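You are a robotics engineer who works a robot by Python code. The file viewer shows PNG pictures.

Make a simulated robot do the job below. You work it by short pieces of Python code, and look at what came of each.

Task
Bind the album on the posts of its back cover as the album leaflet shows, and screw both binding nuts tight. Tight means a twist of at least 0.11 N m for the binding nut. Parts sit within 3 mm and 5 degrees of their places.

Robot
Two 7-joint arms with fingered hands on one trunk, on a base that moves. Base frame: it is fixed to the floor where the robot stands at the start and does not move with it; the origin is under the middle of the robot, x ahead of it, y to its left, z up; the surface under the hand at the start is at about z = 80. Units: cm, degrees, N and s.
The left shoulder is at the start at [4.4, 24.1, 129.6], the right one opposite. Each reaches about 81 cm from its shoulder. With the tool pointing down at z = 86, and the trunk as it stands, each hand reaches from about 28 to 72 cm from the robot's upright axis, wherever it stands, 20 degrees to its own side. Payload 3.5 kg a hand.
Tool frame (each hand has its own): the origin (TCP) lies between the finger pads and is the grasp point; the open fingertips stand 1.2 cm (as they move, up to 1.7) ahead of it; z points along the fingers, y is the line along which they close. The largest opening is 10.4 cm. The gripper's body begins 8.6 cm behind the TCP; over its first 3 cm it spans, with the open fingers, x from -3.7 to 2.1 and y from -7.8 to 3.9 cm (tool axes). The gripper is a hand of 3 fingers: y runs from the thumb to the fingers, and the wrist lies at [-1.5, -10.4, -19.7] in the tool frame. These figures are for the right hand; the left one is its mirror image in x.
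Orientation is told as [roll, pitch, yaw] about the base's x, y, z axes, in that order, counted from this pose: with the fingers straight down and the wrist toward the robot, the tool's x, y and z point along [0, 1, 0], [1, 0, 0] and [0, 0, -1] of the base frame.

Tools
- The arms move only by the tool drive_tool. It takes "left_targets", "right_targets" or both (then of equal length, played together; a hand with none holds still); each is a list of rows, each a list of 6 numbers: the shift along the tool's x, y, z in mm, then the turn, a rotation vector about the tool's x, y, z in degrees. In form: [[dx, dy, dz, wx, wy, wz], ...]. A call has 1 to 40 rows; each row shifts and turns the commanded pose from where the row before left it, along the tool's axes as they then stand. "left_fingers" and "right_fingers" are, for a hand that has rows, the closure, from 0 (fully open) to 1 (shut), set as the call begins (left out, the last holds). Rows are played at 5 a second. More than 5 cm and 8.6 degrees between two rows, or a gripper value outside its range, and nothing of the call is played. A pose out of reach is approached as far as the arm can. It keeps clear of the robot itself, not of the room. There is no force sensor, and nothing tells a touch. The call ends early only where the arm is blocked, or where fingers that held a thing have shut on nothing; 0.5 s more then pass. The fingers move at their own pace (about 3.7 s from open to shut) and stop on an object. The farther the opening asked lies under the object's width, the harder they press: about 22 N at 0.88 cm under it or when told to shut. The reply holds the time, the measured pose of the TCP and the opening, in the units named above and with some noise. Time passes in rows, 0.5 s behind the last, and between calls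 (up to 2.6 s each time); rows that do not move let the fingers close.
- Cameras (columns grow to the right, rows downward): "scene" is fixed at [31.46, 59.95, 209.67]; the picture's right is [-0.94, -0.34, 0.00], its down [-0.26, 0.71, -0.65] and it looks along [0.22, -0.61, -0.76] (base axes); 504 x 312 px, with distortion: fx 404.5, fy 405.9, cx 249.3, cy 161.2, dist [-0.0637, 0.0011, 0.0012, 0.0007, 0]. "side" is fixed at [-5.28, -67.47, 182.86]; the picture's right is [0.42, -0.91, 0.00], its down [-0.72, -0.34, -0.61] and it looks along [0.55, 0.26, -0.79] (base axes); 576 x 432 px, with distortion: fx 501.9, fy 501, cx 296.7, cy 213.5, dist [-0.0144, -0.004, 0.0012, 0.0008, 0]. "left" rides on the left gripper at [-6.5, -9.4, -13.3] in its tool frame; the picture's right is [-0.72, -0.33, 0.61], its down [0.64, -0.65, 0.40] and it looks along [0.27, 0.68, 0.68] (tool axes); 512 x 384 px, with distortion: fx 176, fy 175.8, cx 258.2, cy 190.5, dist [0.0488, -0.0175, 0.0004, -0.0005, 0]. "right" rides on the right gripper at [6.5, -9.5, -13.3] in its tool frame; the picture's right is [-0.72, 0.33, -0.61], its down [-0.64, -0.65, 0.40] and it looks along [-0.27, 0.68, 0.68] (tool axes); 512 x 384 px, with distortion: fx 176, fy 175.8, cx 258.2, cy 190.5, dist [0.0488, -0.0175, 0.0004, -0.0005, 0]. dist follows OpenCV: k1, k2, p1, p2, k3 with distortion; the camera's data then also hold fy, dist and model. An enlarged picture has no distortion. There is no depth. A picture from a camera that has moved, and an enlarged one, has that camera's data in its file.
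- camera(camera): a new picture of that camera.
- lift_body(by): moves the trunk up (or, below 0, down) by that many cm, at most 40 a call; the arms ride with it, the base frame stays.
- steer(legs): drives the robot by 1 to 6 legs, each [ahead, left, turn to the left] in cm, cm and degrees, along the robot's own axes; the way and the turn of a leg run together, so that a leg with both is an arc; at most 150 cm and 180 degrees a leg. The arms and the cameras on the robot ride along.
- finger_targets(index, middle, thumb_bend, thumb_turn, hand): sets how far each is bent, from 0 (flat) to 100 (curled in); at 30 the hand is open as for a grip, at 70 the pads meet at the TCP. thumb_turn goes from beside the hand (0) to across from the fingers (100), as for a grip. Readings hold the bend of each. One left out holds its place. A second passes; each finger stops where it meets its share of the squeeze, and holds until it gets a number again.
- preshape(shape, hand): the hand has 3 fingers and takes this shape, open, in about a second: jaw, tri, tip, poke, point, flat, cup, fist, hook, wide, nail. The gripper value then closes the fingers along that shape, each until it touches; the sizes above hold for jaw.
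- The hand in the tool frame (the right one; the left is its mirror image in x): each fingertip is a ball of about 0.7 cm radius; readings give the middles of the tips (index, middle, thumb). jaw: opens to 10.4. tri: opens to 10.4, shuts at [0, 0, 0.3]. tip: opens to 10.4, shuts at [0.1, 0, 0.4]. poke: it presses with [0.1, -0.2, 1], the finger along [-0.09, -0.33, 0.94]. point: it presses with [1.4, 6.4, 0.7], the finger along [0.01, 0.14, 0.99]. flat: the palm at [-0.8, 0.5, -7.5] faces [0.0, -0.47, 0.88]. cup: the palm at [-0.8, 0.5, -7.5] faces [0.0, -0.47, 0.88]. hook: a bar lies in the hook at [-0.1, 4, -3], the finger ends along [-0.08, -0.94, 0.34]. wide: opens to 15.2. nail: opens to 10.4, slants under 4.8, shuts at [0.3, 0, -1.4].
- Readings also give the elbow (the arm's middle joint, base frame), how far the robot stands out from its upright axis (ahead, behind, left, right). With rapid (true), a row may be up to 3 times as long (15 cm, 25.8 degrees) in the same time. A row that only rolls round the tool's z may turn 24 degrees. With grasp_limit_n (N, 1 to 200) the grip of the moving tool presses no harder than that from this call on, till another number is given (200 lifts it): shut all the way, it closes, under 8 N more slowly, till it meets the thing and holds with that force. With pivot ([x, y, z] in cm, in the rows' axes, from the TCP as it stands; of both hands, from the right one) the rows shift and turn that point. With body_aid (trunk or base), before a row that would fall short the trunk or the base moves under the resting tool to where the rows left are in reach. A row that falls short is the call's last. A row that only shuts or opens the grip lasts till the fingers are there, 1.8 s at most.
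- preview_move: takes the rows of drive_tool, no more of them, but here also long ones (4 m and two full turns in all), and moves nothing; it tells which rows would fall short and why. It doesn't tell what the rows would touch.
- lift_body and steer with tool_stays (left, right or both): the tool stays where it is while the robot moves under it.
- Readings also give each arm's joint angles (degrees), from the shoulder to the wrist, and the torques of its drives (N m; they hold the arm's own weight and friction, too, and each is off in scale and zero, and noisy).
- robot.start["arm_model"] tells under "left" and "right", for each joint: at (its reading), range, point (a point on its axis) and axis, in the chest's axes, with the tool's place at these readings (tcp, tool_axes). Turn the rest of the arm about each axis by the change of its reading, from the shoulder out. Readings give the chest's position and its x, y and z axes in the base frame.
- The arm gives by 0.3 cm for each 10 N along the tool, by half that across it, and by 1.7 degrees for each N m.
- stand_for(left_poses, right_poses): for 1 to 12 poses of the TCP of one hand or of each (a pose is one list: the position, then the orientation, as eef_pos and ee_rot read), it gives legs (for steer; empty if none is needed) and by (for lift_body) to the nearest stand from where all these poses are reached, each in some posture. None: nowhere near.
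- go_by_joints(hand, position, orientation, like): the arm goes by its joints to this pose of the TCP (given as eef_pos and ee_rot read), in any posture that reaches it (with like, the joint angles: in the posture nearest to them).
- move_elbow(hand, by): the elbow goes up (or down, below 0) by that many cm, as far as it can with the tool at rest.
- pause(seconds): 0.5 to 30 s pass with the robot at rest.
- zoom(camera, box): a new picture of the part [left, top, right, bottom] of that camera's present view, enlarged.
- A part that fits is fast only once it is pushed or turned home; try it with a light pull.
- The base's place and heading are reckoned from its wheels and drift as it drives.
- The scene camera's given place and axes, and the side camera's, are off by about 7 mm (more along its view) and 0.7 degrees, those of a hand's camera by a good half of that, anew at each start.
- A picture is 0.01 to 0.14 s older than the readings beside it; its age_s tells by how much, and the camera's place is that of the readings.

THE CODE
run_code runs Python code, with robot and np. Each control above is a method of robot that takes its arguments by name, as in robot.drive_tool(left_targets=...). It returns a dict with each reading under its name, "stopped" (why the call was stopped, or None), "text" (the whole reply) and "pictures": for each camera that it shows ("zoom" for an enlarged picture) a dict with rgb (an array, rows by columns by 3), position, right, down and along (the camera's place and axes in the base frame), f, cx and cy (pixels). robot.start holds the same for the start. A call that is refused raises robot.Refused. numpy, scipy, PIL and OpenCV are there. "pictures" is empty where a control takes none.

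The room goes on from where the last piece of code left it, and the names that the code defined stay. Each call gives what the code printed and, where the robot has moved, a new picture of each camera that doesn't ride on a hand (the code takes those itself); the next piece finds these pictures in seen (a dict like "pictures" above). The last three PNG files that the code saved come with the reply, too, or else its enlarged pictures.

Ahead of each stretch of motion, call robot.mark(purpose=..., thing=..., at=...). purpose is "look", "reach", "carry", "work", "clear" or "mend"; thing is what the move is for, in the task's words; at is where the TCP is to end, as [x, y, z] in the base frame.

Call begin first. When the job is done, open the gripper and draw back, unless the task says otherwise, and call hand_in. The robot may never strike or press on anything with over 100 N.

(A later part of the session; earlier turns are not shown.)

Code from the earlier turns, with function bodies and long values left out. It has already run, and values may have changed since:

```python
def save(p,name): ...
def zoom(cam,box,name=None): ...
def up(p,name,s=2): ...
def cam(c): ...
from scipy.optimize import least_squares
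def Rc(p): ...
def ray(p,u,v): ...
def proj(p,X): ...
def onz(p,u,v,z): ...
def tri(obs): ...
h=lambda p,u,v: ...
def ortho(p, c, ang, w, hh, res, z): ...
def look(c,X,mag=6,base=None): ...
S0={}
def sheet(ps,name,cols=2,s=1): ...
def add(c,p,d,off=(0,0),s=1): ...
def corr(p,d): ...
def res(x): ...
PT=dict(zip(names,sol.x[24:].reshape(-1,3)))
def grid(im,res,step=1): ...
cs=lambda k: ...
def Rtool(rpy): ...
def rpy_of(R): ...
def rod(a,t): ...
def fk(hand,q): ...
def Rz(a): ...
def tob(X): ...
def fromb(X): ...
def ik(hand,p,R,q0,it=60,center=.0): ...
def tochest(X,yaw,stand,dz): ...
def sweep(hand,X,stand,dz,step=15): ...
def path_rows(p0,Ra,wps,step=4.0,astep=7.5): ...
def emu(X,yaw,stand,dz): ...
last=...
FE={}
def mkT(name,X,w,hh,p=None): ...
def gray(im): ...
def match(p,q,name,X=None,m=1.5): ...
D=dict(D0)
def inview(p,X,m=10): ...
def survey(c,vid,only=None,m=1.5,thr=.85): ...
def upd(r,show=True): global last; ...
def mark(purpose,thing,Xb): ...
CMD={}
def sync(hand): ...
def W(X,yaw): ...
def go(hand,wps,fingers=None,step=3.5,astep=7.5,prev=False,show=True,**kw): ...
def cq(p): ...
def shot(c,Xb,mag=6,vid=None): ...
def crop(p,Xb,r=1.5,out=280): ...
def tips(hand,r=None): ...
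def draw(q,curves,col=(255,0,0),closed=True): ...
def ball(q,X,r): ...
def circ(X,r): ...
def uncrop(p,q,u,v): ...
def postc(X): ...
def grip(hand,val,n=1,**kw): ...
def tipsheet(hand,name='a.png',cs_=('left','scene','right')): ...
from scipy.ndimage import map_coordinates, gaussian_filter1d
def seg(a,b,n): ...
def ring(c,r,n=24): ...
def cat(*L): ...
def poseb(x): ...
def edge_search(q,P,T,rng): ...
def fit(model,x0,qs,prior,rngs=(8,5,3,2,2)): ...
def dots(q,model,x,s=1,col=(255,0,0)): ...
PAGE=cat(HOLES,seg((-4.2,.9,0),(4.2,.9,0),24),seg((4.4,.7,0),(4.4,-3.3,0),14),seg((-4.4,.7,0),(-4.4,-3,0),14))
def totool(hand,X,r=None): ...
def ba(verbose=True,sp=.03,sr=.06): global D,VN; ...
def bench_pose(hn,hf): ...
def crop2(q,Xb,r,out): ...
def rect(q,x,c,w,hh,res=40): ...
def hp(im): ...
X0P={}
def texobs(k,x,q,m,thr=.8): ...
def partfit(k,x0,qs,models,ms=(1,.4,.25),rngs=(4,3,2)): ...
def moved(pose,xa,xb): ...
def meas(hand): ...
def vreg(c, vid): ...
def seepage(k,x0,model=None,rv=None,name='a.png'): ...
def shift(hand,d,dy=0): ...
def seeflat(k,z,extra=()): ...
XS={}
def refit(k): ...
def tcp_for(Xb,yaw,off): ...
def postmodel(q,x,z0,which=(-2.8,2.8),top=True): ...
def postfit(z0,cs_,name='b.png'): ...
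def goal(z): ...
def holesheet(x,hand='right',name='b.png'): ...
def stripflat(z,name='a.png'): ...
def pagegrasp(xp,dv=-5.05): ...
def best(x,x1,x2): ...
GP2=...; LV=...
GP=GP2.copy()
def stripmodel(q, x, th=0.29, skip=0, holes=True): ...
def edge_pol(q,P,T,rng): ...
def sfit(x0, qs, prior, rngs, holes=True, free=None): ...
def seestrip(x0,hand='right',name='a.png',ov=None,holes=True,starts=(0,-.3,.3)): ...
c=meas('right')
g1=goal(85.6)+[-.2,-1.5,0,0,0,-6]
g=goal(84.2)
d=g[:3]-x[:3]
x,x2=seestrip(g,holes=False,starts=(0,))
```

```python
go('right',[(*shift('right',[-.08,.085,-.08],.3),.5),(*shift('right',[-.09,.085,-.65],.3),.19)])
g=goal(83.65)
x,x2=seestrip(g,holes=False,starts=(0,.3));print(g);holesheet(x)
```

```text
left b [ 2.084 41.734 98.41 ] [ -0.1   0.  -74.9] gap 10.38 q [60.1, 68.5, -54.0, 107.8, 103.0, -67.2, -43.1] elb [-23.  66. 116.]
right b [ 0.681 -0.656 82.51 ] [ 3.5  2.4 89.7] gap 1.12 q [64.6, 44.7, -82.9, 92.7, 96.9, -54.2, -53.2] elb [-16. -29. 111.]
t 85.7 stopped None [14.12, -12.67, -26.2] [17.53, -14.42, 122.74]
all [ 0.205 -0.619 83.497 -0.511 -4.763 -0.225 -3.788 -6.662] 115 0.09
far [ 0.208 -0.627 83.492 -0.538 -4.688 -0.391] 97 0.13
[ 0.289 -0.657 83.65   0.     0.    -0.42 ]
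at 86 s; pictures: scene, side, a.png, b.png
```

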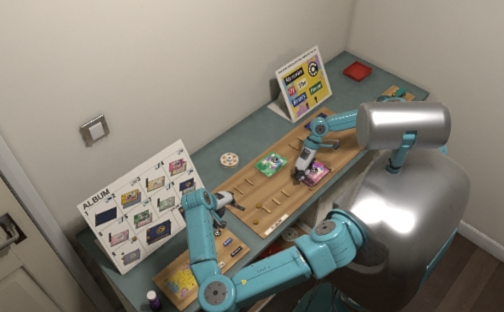

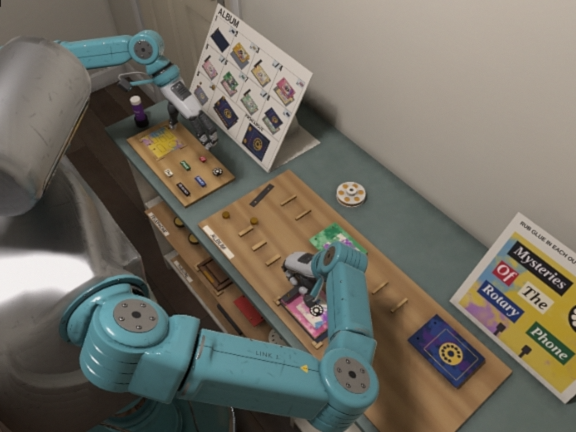

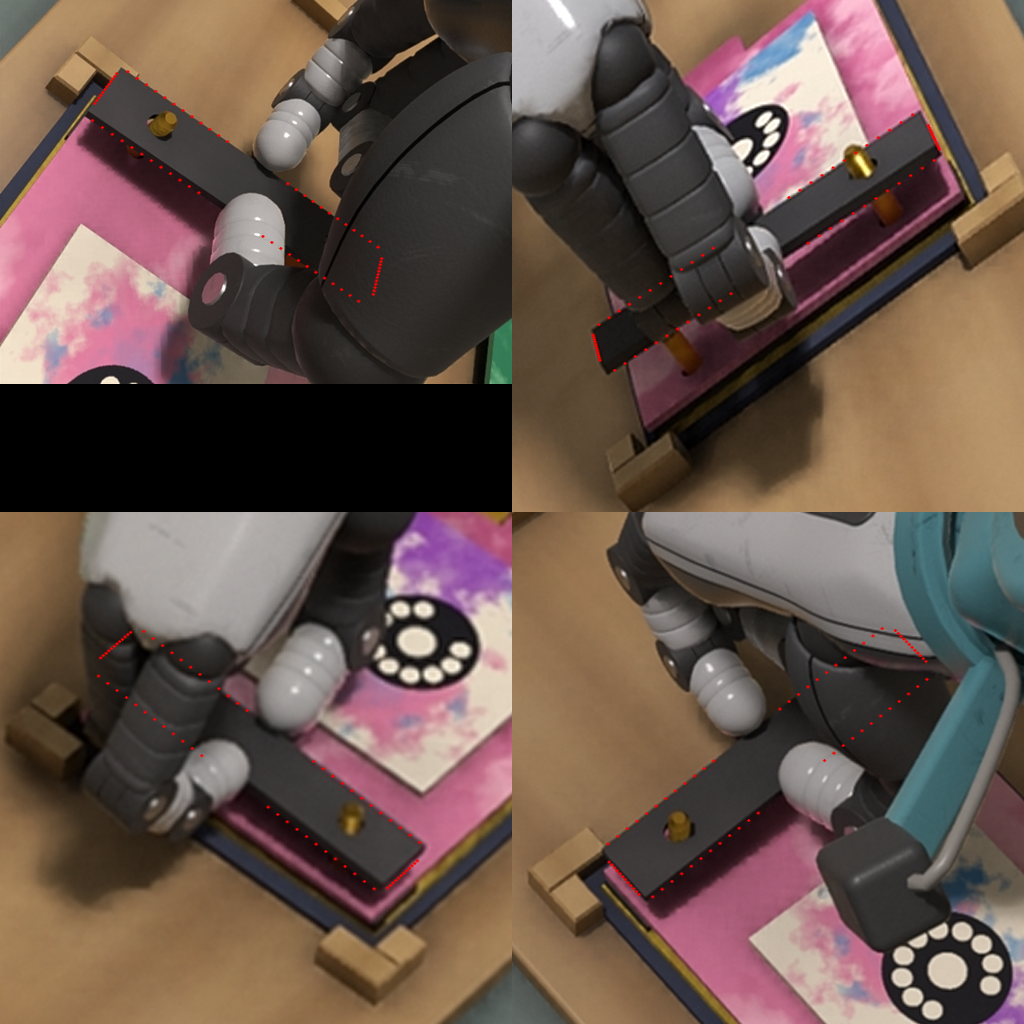

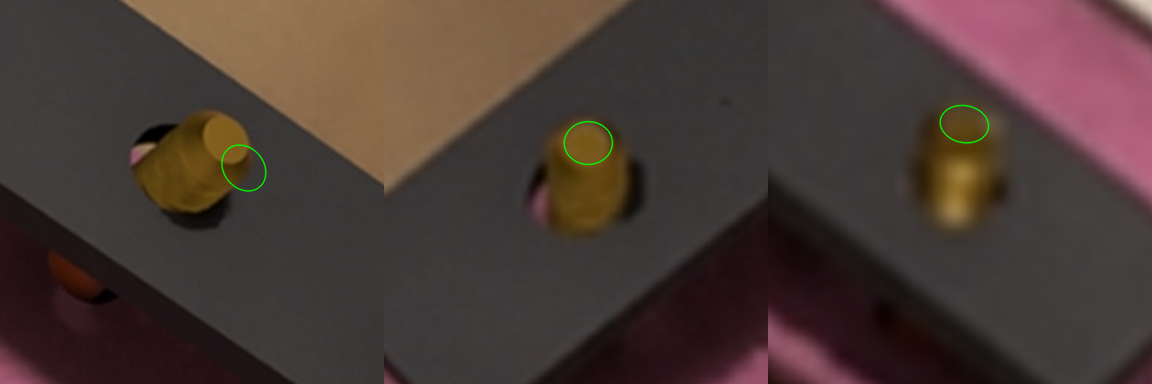

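```python
go('right',[(*shift('right',[.09,-.02,0]),.5),(*shift('right',[.09,-.02,-.55]),.19)])
g=goal(82.95)+[0,0,0,0,-4,0]
x,x2=seestrip(g,holes=False,starts=(0,.3));print(g)
```

```text
left b [ 2.084 41.734 98.45 ] [ -0.1   0.1 -74.9] gap 10.38 q [60.0, 68.5, -54.0, 107.8, 103.0, -67.2, -43.2] elb [-23.  66. 116.]
right b [ 0.878 -0.396 82.06 ] [ 3.5  2.4 89.8] gap 1.11 q [65.1, 44.1, -84.5, 91.6, 97.6, -53.1, -54.0] elb [-16. -28. 110.]
t 87.0 stopped None [14.12, -12.67, -26.2] [17.5, -14.45, 122.86]
all [ 0.282 -0.557 82.968 -0.691 -4.168 -0.395  0.102 -4.809] 103 0.12
far [ 0.282 -0.554 82.969 -0.718 -4.235 -0.315] 88 0.14
[ 0.289 -0.657 82.95   0.    -4.    -0.42 ]
at 87 s; pictures: scene, side, a.png
```

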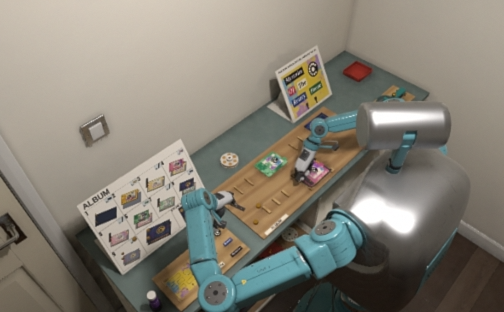

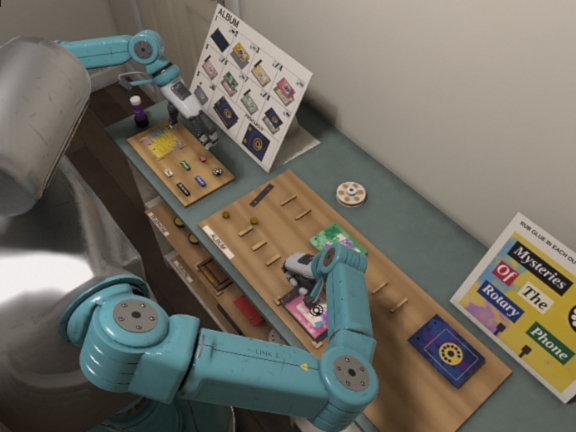

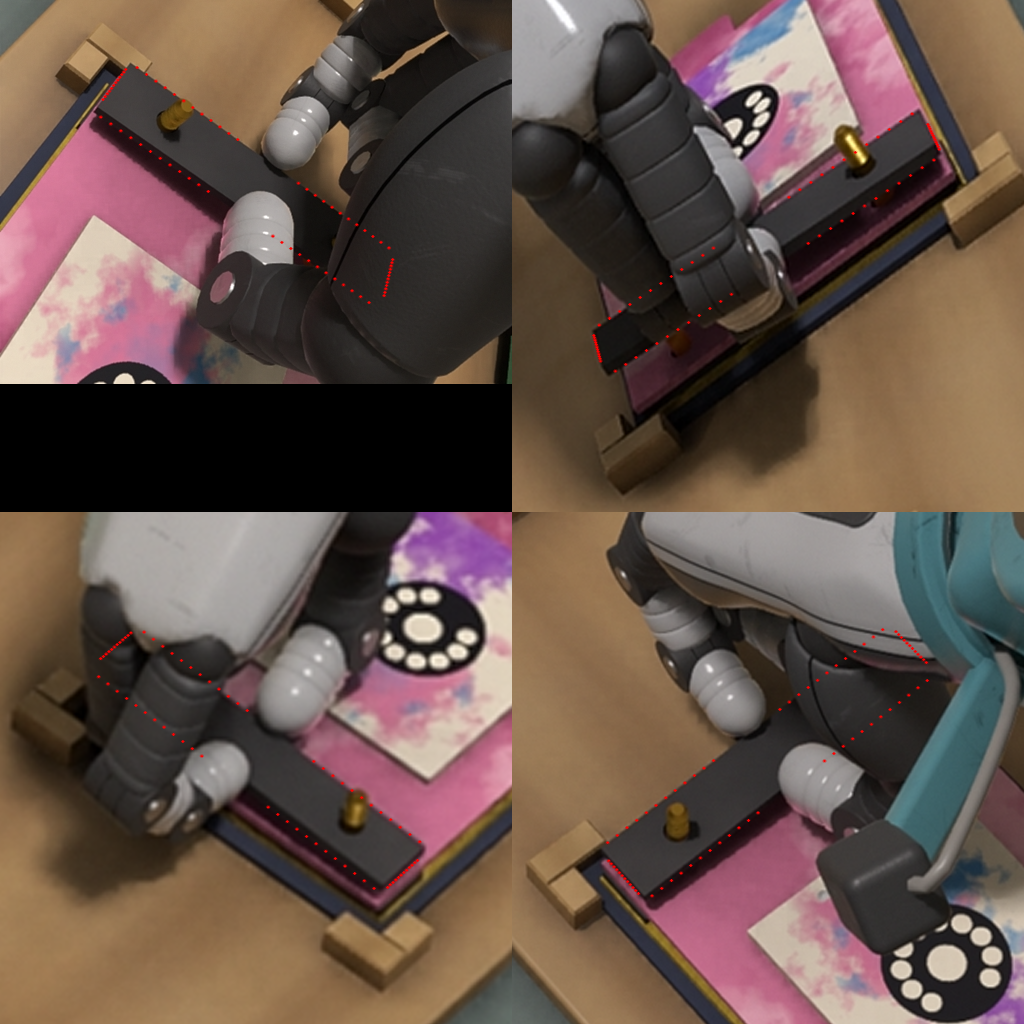

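```python
go('right',[(*shift('right',[0,-.09,-.42]),.2)],show=False)
mark('clear','spacer strip',(5,0,88))
upd(robot.drive_tool(right_targets=[[0]*6],right_fingers=.77),False);print(last['right_finger_gap'],last['right_fingertips'])
go('right',[(*shift('right',[0,0,1.2]),.6),(*shift('right',[0,0,3.6]),1.5),((5,0,88),62,2.5)])
qs=stripflat(82.17)
g=goal(82.17);o=sfit(g,qs[:3],(1,1,1,3,5,5),(4,3,2),False);print(o[:3])
xp=bench_pose(PT['green_hn'],PT['green_hf']);print(xp);Tp=pagegrasp(xp)
```

```text
2.38 [[0.21, 1.91, -1.31], [-0.91, -0.33, -4.97], [0.34, -2.02, -1.54]]
left b [ 2.075 41.73  98.42 ] [ -0.1   0.  -74.9] gap 10.38 q [60.0, 68.5, -54.0, 107.8, 103.0, -67.2, -43.2] elb [-23.  66. 116.]
right b [ 5.245  0.106 88.16 ] [ 0.2 -0.3 61.8] gap 2.39 q [70.4, 49.4, -83.8, 103.1, 77.7, -43.9, -11.7] elb [-17. -30. 113.]
t 91.4 stopped None [14.12, -12.67, -26.2] [17.5, -14.45, 122.85]
(array([ 0.371, -0.614, 82.184,  0.872,  0.045, -1.   ,  0.   ,  0.   ]), 134, 0.06490248700503094)
[15.895  7.675 81.871  0.     0.    -0.561]
at 91 s; pictures: scene, side, a.png
```

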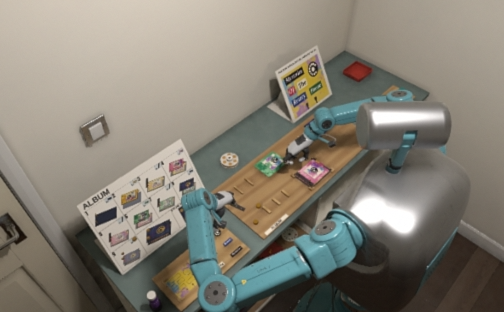

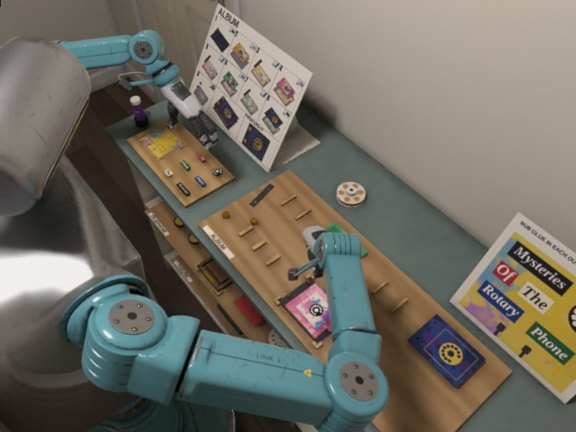

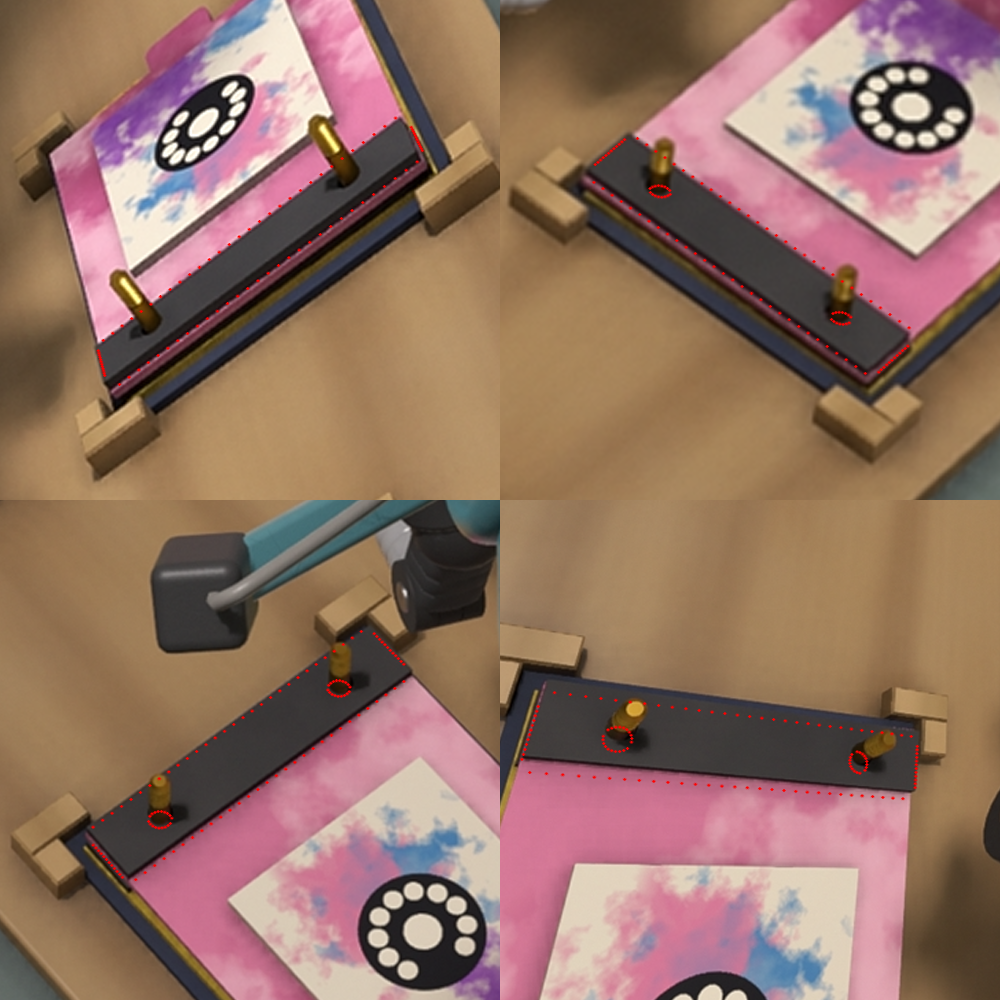

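```python
mark('reach','green page',Tp+[0,0,81.8])
upd(robot.preshape(shape='jaw',hand='right'),False)
go('right',[(Tp+[-.7,-.2,86.5],[0,-1,xp[5]+3],2.5),(Tp+[0,0,84.3],[0,-1,xp[5]],1.2)],fingers=0)
print(last['right_fingertips'])
q=cq(shot('right',xp[:3]+[0,-2,0],3));xr=partfit('green',xp,[q],[PAGE]);print(xp,tob(CMD['right'][0]))
sheet([dots(q,PAGE,xr),cam('left')],'a.png')
```

```text
left b [ 2.093 41.738 98.41 ] [ -0.1   0.1 -74.9] gap 10.38 q [60.0, 68.4, -54.0, 107.8, 103.0, -67.2, -43.2] elb [-23.  66. 116.]
right b [16.409  2.706 84.59 ] [ 0.  -0.5 -0.6] gap 10.16 q [63.3, 25.7, -76.1, 84.3, 27.4, -66.3, 64.3] elb [-12. -20. 108.]
t 94.7 stopped None [14.12, -12.67, -26.2] [17.51, -14.44, 122.86]
[[0.56, 5.9, 0.3], [-1.07, 6.02, 0.46], [0.01, -5.9, 0.26]]
green tex [15.849  7.711 82.026 -0.041 -0.148 -0.617] fin [15.845  7.727 82.054 -0.061  0.33  -0.676] n [7] med 0.08 [1.0]
[15.895  7.675 81.871  0.     0.    -0.561] [15.966  2.625 84.3  ]
at 95 s; pictures: scene, side, a.png
```

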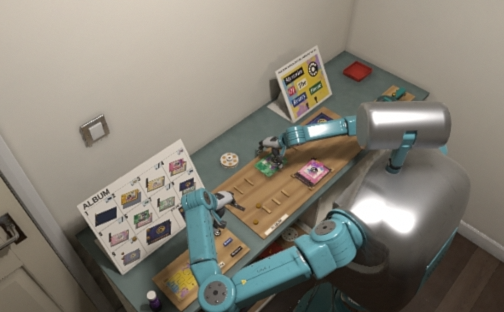

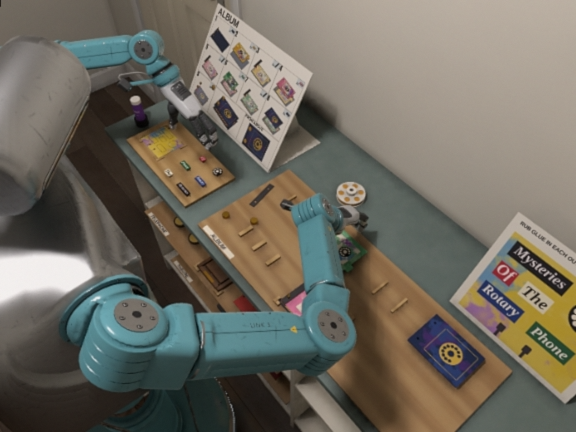

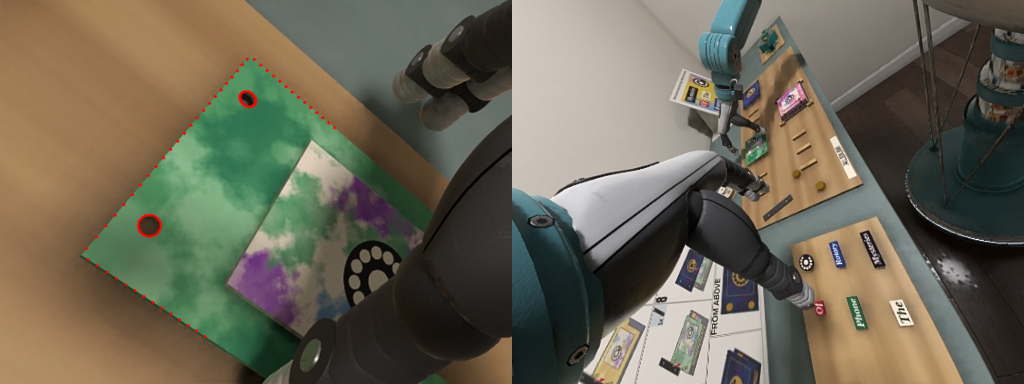

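```python
Tm=xr[:3]+Rz(xr[5])@[.05,-5.05,-.2];d=Tm-tob(last['right_eef_pos']);print(d)
p0=tob(CMD['right'][0])
go('right',[(p0+d+[0,0,.8],[0,-1.4,xp[5]],1),(p0+d,[0,-1.4,xp[5]],.4)])
print(Tm,tob(tips('right')))
q=cq(shot('right',xp[:3]+[0,-2,0],3));xr=partfit('green',xp,[q],[PAGE]);t,R=poseb(xr);rel=(tips('right')-t)@R;print(rel)
if rel[:,2].max()<-.05:
    for n in FE:
        if n.startswith('green'):FE[n]['gone']=True
    grip('right',1,grasp_limit_n=7)
    q=cq(shot('right',xp[:3]+[0,-2,0],3));xr=partfit('green',xp,[q],[PAGE]);t,R=poseb(xr);print((tips('right')-t)@R)
tipsheet('right')
```

```text
[-0.574 -0.029 -2.736]
left b [ 2.058 41.743 98.44 ] [ -0.1   0.  -74.9] gap 10.38 q [60.0, 68.5, -54.0, 107.8, 103.0, -67.2, -43.2] elb [-23.  66. 116.]
right b [15.602  2.61  81.68 ] [ 0.  -1.4 -0.6] gap 10.16 q [60.0, 25.6, -76.8, 83.4, 23.1, -63.6, 66.4] elb [-13. -20. 106.]
t 95.9 stopped None [14.12, -12.67, -26.2] [17.46, -14.42, 122.88]
[15.836  2.677 81.854] [[21.513  3.109 81.524]
 [21.62   1.477 81.367]
 [ 9.711  2.682 81.276]]
green tex [15.949  7.589 81.864 -0.056  0.072 -0.607] fin [15.898  7.617 81.93   0.02   0.387 -0.565] n [7] med 0.08 [1.0]
[[ 5.662 -4.453 -0.366]
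 [ 5.786 -6.083 -0.522]
 [-6.134 -4.996 -0.694]]
left b [ 2.048 41.739 98.43 ] [ -0.1   0.  -74.9] gap 10.38 q [60.0, 68.4, -54.0, 107.8, 103.0, -67.2, -43.2] elb [-23.  66. 116.]
right b [15.562  2.602 81.98 ] [ 0.  -1.4 -0.6] gap 8.13 q [60.1, 25.5, -76.7, 83.3, 23.3, -63.6, 66.2] elb [-13. -20. 106.]
t 98.6 stopped None [14.12, -12.67, -26.2] [17.47, -14.42, 122.87]
[[0.64, 4.3, 0.4], [-1.08, 4.53, 0.41], [0.01, -5.41, 0.19]] [42.0, 40.0, 37.0, 98.0]
green tex [15.05   7.587 82.132  1.327 -1.2    2.198] fin [15.009  7.616 82.189  1.36  -0.964  2.238] n [6] med 0.07 [1.0]
[[ 4.682 -4.618 -0.473]
 [ 4.827 -6.347 -0.439]
 [-5.048 -4.764 -0.333]]
at 99 s; pictures: scene, side, a.png
```

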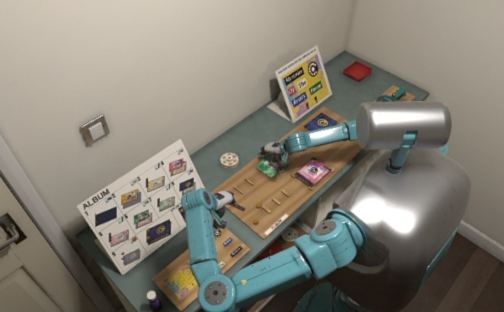

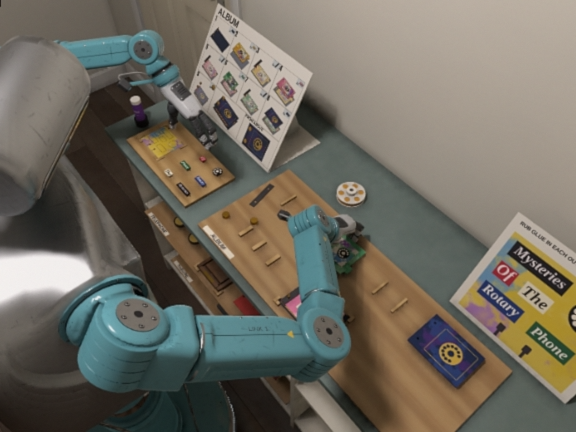

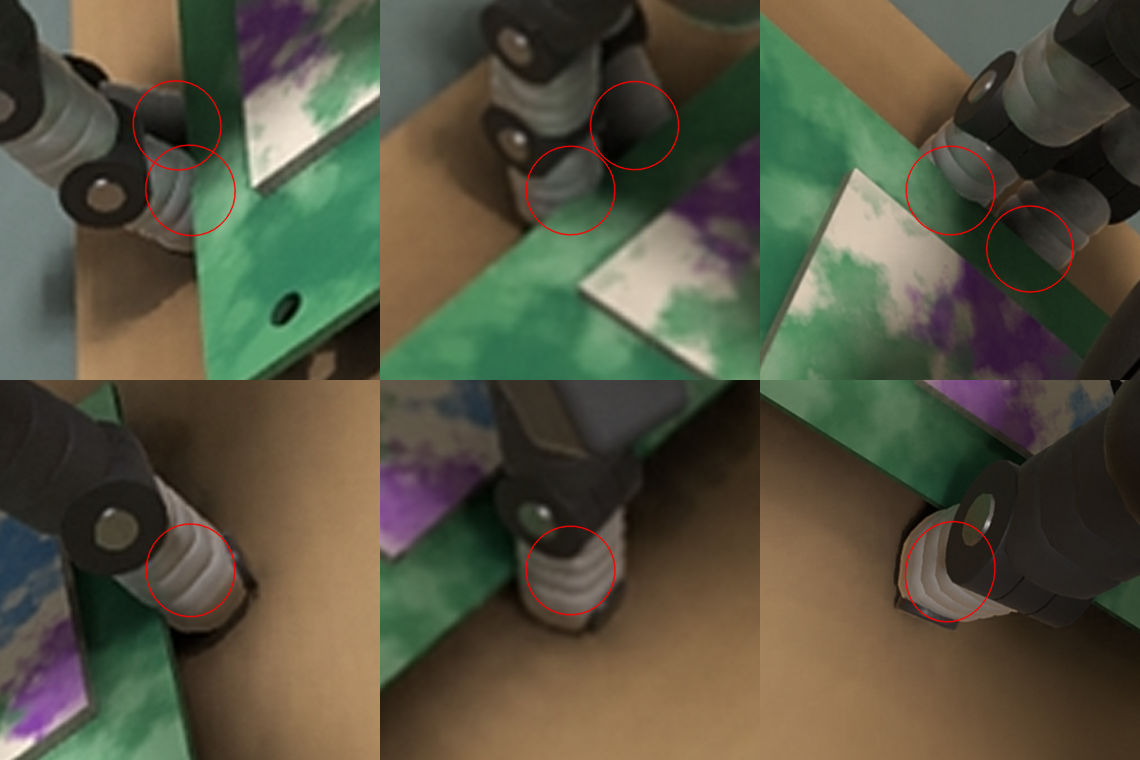

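```python
mark('carry','green page',(0.6,-5.6,82.7))
mp=meas('right');x=xr.copy()
up1=x.copy();up1[2]+=1.5;up2=x.copy();up2[2]=86.1;up2[0]-=2;up2[1]-=1
g=goal(84.7);g1=goal(86.1);g1[:2]+=[1.2,.6]
go('right',[(*moved(mp,x,up1),.8),(*moved(mp,x,up2),1.6),(*moved(mp,x,g1),2.8),(*moved(mp,x,goal(85.2)),.9),(*moved(mp,x,g),.25)])
vreg('left','L8');LV='L8'
x,x1,x2=seepage('green',g);print(g)
```

```text
left b [ 2.075 41.73  98.42 ] [ -0.1   0.1 -74.9] gap 10.38 q [60.1, 68.5, -54.0, 107.9, 103.0, -67.3, -43.1] elb [-23.  66. 116.]
right b [ 0.699 -5.496 84.76 ] [-1.4 -0.3 -3.1] gap 8.1 q [51.5, 51.8, -78.1, 124.8, 17.2, -78.0, 78.9] elb [-21. -31. 109.]
t 101.9 stopped None [14.12, -12.67, -26.2] [17.45, -14.47, 122.74]
left L8 [('cover_D', 0.95), ('cover_a', 0.86), ('cover_c', 0.87), ('cover_d', 0.86), ('lab_m', 0.97), ('lab_l', 1.0), ('lab_r', 1.0)]
  view [-0.029 -0.032  0.022  0.038  0.003  0.036]
green tex [ 0.428 -0.535 84.747 -1.895 -0.197 -1.463] fin [ 0.431 -0.515 84.75  -2.657 -0.25  -0.72 ] n [7, 12, 7] med 0.18 [0.99, 0.71]
green tex [ 0.439 -0.544 84.752 -2.695 -0.264 -0.724] fin [ 0.389 -0.504 84.828 -2.665  0.276 -0.725] n [7] med 0.08 [0.99]
green tex [ 0.312 -0.508 84.64  -2.721 -0.263 -0.755] fin [ 0.31  -0.501 84.643 -2.729 -0.187 -0.757] n [12, 7] med 0.18 [1.0]
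[ 0.289 -0.657 84.7    0.     0.    -0.42 ]
at 102 s; pictures: scene, side, a.png
```

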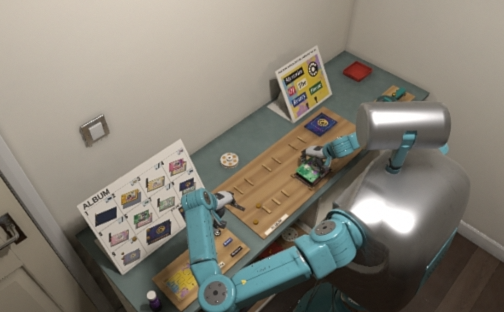

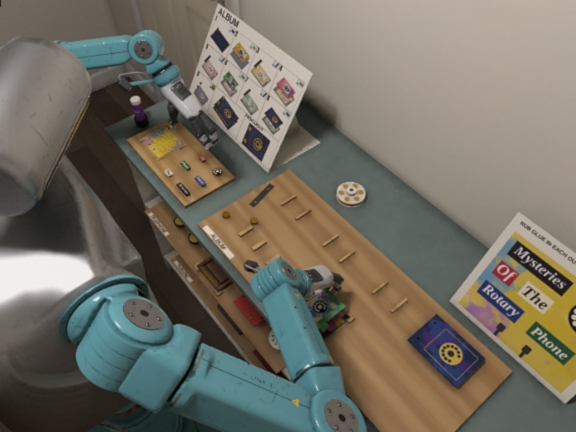

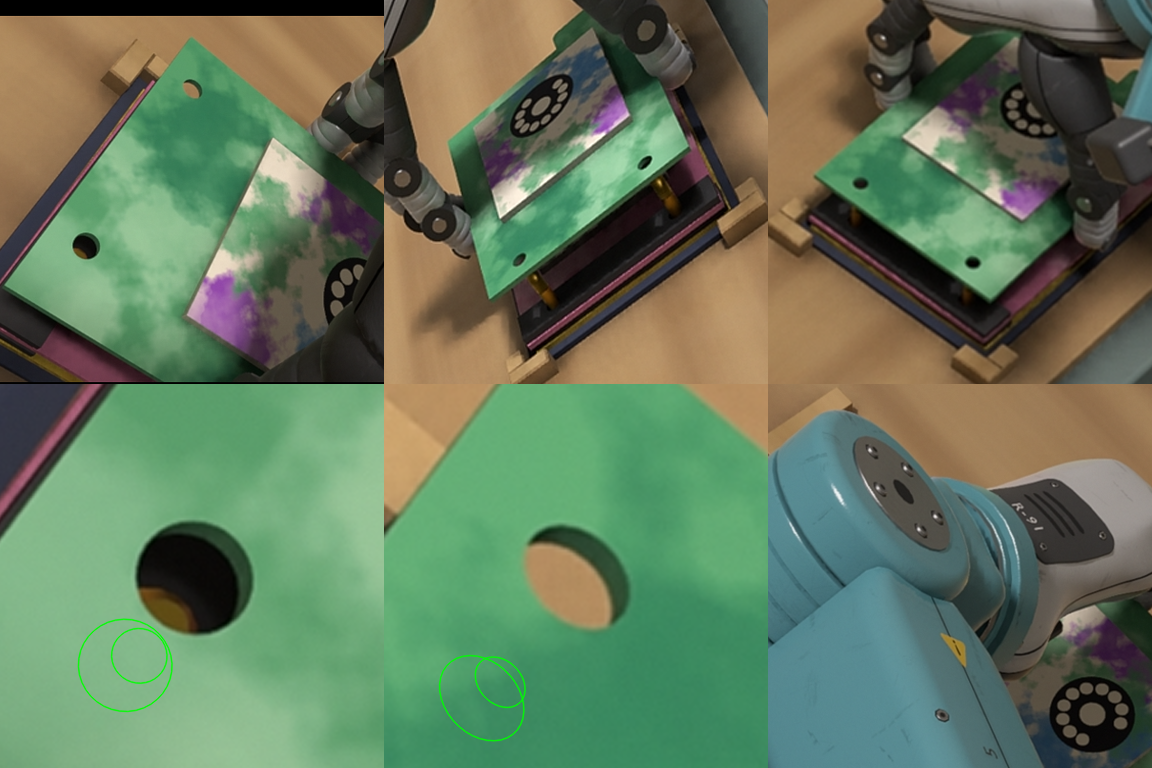

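```python
xb=best(x,x1,x2);g=goal(84.15);c=CMD['right']
go('right',[(*moved(c,xb,goal(84.4)),.3),(*moved(c,xb,g),.15)])
x,x1,x2=seepage('green',g);print(g)
```

```text
left b [ 2.075 41.73  98.42 ] [ -0.1   0.  -74.9] gap 10.38 q [60.1, 68.5, -54.0, 107.9, 103.1, -67.3, -43.1] elb [-23.  66. 116.]
right b [ 0.748 -5.716 84.   ] [ 1.5 -0.2 -3. ] gap 8.1 q [50.0, 53.9, -77.4, 123.9, 17.3, -72.5, 79.5] elb [-22. -32. 108.]
t 102.9 stopped None [14.12, -12.67, -26.2] [17.45, -14.48, 122.74]
green tex [ 0.426 -0.878 84.203  0.577 -0.695 -0.677] fin [ 0.42  -0.864 84.223  0.46  -0.555 -0.367] n [8, 13, 10] med 0.26 [0.98, 0.77]
green tex [ 0.403 -0.891 84.263  0.407 -0.337 -0.325] fin [ 0.352 -0.854 84.351  0.495  0.272 -0.303] n [8] med 0.1 [0.98]
green tex [ 0.354 -0.773 84.2    0.265 -0.324 -0.455] fin [ 0.353 -0.769 84.203  0.264 -0.269 -0.456] n [13, 10] med 0.2 [1.0]
[ 0.289 -0.657 84.15   0.     0.    -0.42 ]
at 103 s; pictures: scene, side, a.png
```

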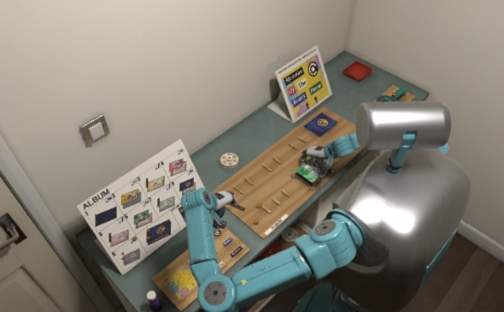

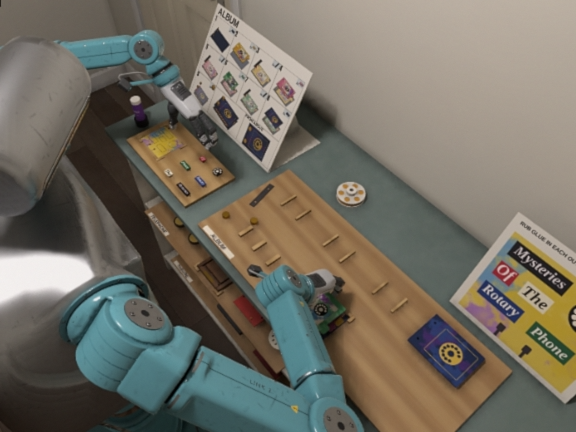

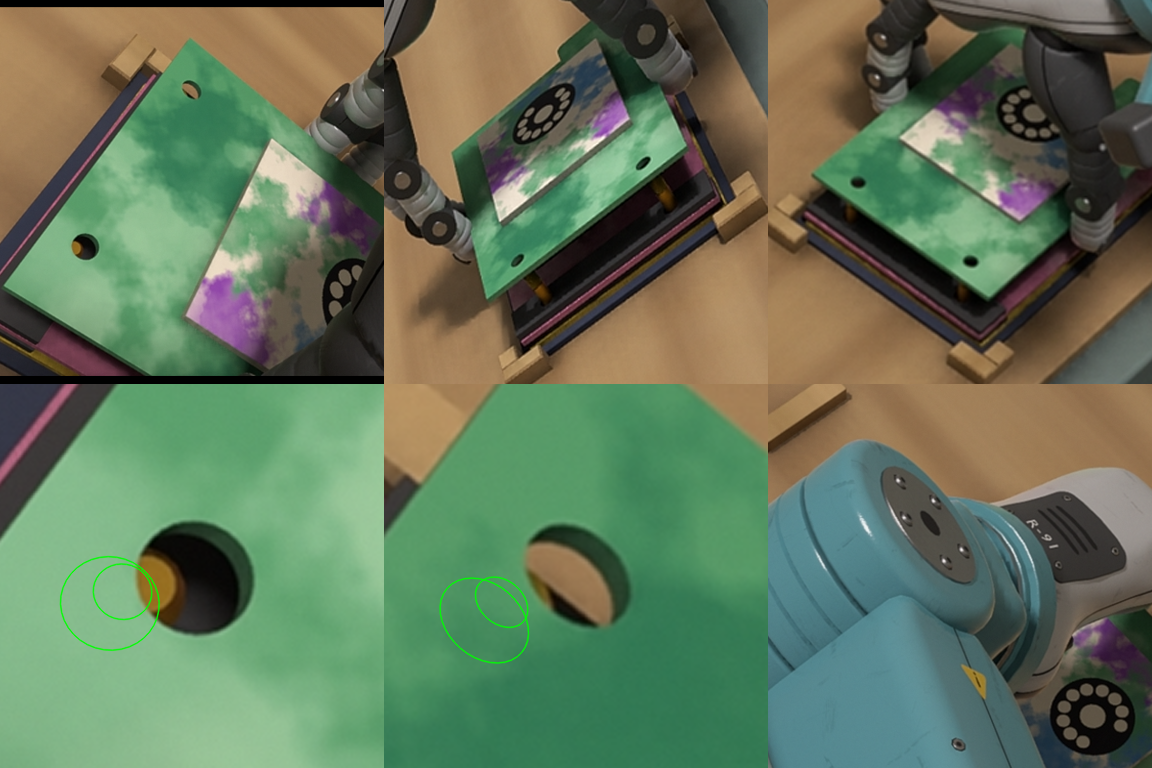

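```python
go('right',[(*shift('right',[-.05,.115,-.04]),.5),(*shift('right',[-.05,.115,-.24]),.2)])
g=goal(83.97)
x,x1,x2=seepage('green',g);print(g)
```

```text
left b [ 2.084 41.734 98.42 ] [ -0.1   0.1 -74.9] gap 10.38 q [60.1, 68.5, -54.0, 107.9, 103.0, -67.3, -43.1] elb [-23.  66. 116.]
right b [ 0.735 -5.689 83.75 ] [ 1.5 -0.2 -2.9] gap 8.1 q [49.7, 53.5, -77.6, 123.6, 16.8, -72.3, 79.7] elb [-22. -32. 108.]
t 103.6 stopped None [14.12, -12.67, -26.2] [17.45, -14.48, 122.74]
green tex [ 0.35  -0.634 83.971  0.521 -0.091 -0.628] fin [ 0.369 -0.64  83.97   0.394  0.466 -0.477] n [8, 13, 10] med 0.25 [0.98, 1.0]
green tex [ 0.438 -0.676 83.857  0.322 -0.252 -0.406] fin [ 0.393 -0.643 83.935  0.421  0.253 -0.388] n [8] med 0.11 [0.98]
green tex [ 0.311 -0.616 83.946  0.305 -0.361 -0.43 ] fin [ 0.309 -0.599 83.953  0.294 -0.285 -0.449] n [13, 10] med 0.13 [1.0]
[ 0.289 -0.657 83.97   0.     0.    -0.42 ]
at 104 s; pictures: scene, side, a.png
```

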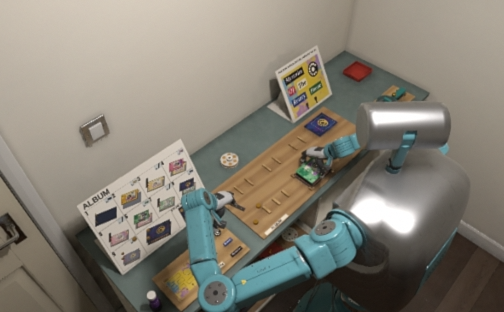

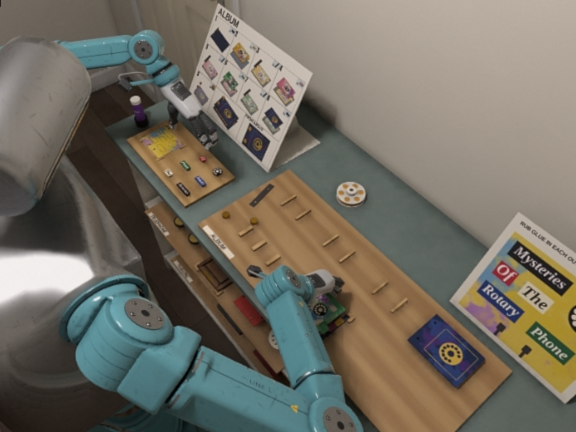

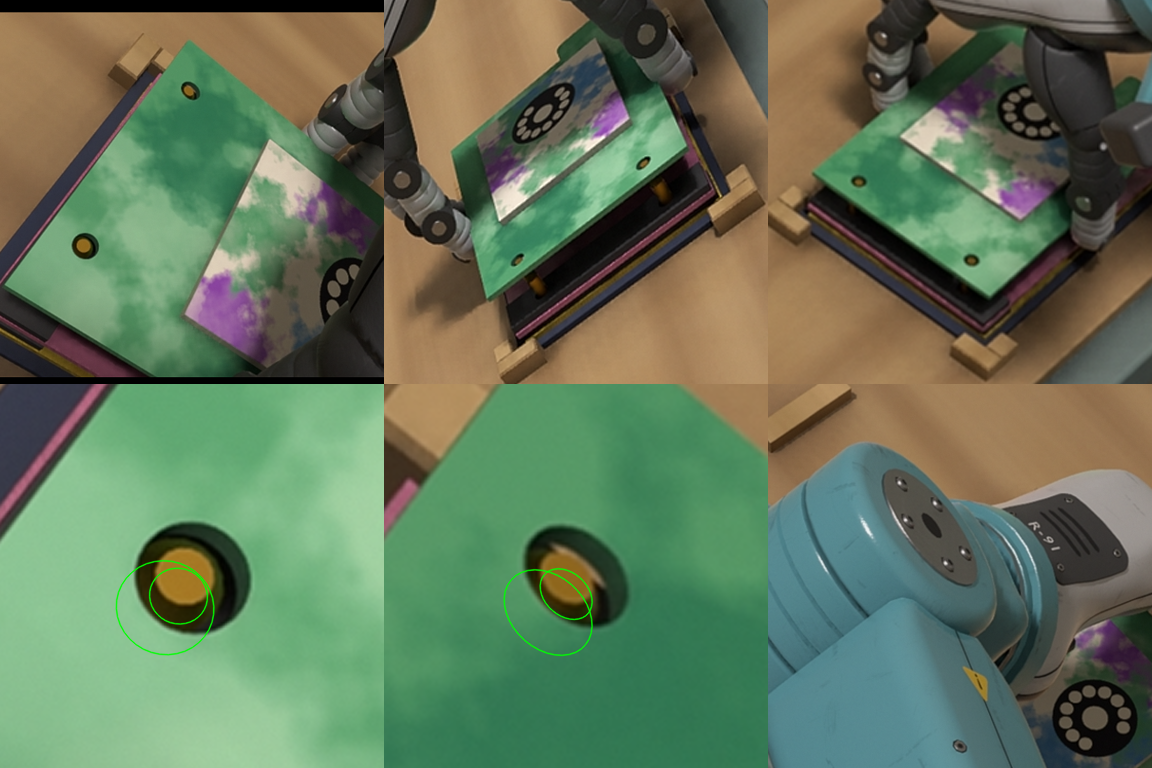

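```python
go('right',[(*shift('right',[0,-.02,-.2]),.2),(*shift('right',[0,-.02,-1.05]),.22)])
g=goal(82.9)
x,x1,x2=seepage('green',g);print(g)
```

```text
left b [ 2.084 41.734 98.43 ] [ -0.1   0.1 -74.9] gap 10.38 q [60.1, 68.5, -54.0, 107.9, 103.0, -67.3, -43.1] elb [-23.  66. 116.]
right b [ 0.733 -5.59  82.6  ] [ 1.5 -0.2 -2.9] gap 8.09 q [50.0, 53.1, -79.5, 122.1, 15.6, -71.0, 80.8] elb [-22. -32. 108.]
t 105.3 stopped None [14.12, -12.67, -26.2] [17.45, -14.47, 122.75]
green tex [ 0.442 -0.649 82.678 -3.255 -0.877 -0.549] fin [ 0.432 -0.629 82.716 -3.267 -0.292 -0.294] n [8, 11, 8] med 0.36 [0.92, 0.92]
green tex [ 0.487 -0.673 82.617 -3.567 -0.947 -0.173] fin [ 0.426 -0.63  82.729 -3.328 -0.17  -0.172] n [8] med 0.16 [0.93]
green tex [ 0.381 -0.651 82.605 -3.748 -0.842 -0.212] fin [ 0.383 -0.649 82.607 -3.736 -0.758 -0.238] n [11, 8] med 0.07 [0.96]
[ 0.289 -0.657 82.9    0.     0.    -0.42 ]
at 105 s; pictures: scene, side, a.png
```

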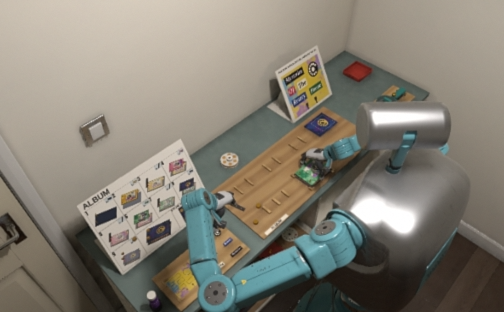

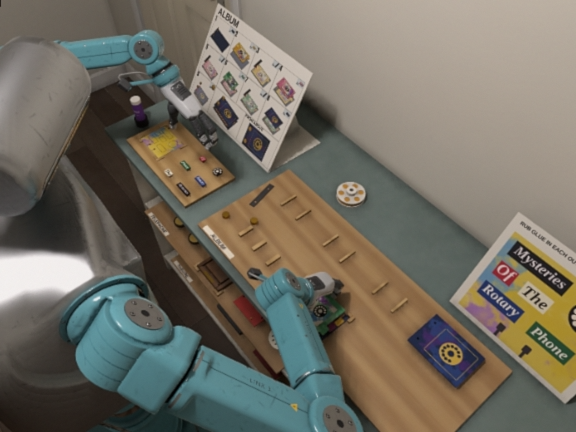

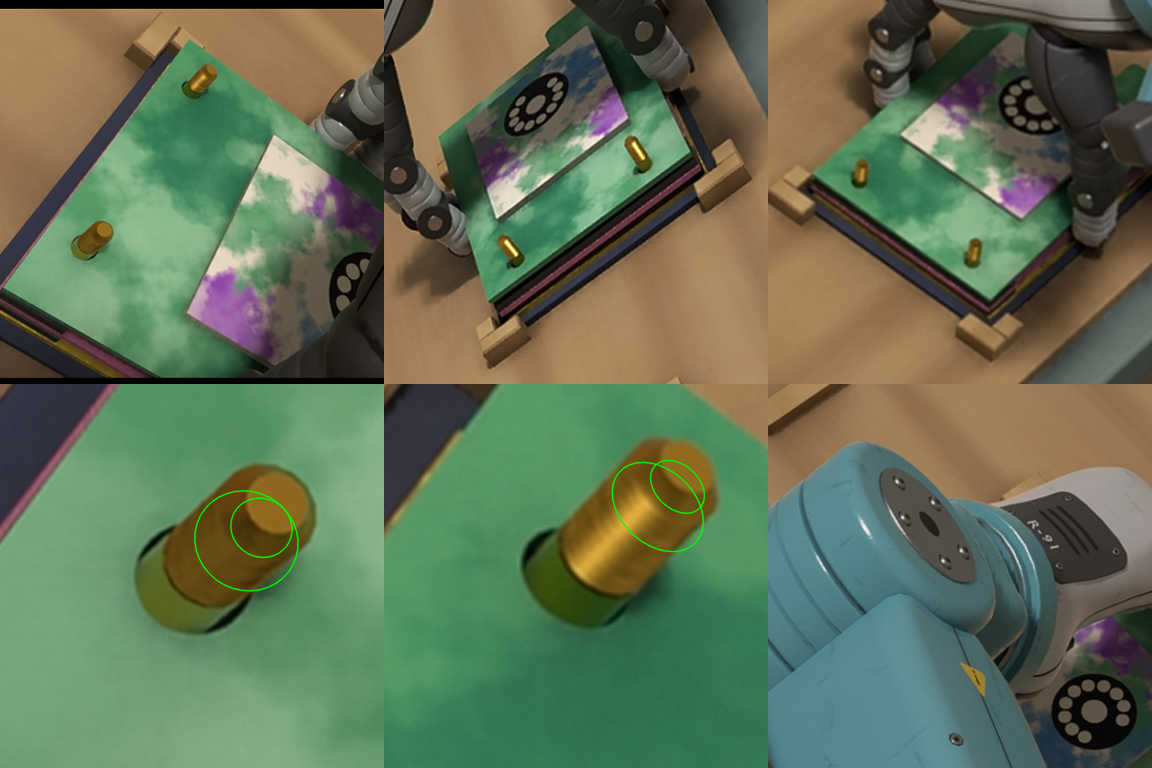

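```python
q=corr(S0['side','cover'],D['side']);xc=partfit('cover',X0P['cover']+[.2,0,0,0,0,0],[q,cq(shot('scene',(15,-31,82))),cq(shot('left',(15,-31,82),6,LV))],[None]*3)
xc[3:5]=0;Tc=pagegrasp(xc,-5.3)
mark('clear','green page',(0.7,-5.6,86))
go('right',[(*shift('right',[0,0,0]),.03)],fingers=0,show=False)
go('right',[(*shift('right',[0,0,2.6]),1.3)],show=False)
mark('reach','front cover',Tc+[0,0,85])
go('right',[((3,-10,87.2),0,2.5),(Tc+[-1,1.5,86.5],[0,-1,xc[5]],3),(Tc+[0,0,85],[0,-1,xc[5]],1.2)])
vreg('left','L9');LV='L9'
xg,qs=seeflat('green',82.38)
sheet([crop2(q,xg[:3]+[0,-4,0],8,384) for q in qs],'a.png',3)
GP2=postfit(-1.1,[('left',LV),('scene',None),('side',None)])
x0=XS['s1']+[.1,0,0,0,0,0];qs=[cq(shot('left',x0[:3],5,LV)),cq(shot('scene',x0[:3])),cq(shot('side',x0[:3]))]
o=sfit(x0,qs,(1,1,1,.1,.1,5),(8,5,3,2));print(o[:3]);XS['s1']=o[0][:6]
yw=XS['s1'][5]-90;T=tcp_for([*XS['s1'][:2],80.2],yw,[-.25,-.05,0]);sync('left')
go('left',[(T+[0,0,3],yw),(T,yw),(T+[0,0,4],yw),((.6,-.8,84.4),-90),((.6,-.8,81),-90)],prev=True)
sf=cq(dict(S0['side','full'],cam='side'));print(tob(onz(sf,268,171,80.1)),tob(onz(sf,187,95,80.1)))
```

```text
cover tex [ 15.425 -25.832  81.958  -0.135   0.003  -0.757] fin [ 15.424 -25.832  81.962  -0.113   0.005  -0.745] n [12, 12, 12] med 0.07 []
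left b [ 2.097 41.729 98.41 ] [ -0.1   0.1 -74.9] gap 10.38 q [60.0, 68.4, -54.0, 107.8, 103.0, -67.1, -43.2] elb [-23.  67. 116.]
right b [ 15.7   -31.096  84.88 ] [ 0.  -0.5 -0.9] gap 9.73 q [63.3, 59.7, -74.3, 70.4, 68.4, -35.7, 16.7] elb [-21. -34. 114.]
t 110.7 stopped None [14.12, -12.67, -26.2] [17.55, -14.38, 122.77]
left L9 [('cover_a', 0.86), ('cover_c', 0.87), ('lab_m', 0.97), ('lab_l', 1.0), ('lab_r', 1.0)]
  view [-0.024 -0.028  0.021  0.045  0.001  0.019]
green tex [ 0.344 -0.666 82.367 -0.148  0.067 -0.726] fin [ 0.344 -0.666 82.368 -0.144  0.077 -0.73 ] n [13, 13, 15] med 0.17 []
posts [ 0.341 -0.618 83.854 -0.    -0.    -0.581] was [ 0.307 -0.655 83.854  0.     0.    -0.519] 0.27 [1.0, 1.0, 1.0]
(array([11.923, 27.866, 81.168, -0.007,  0.026, 14.467,  0.   ,  0.   ]), 268, 0.07148428581801294)
20 every row is in reach
[19.052 34.317 80.1  ] [19.563 76.591 80.1  ]
at 113 s; pictures: scene, side, a.png, b.png
```

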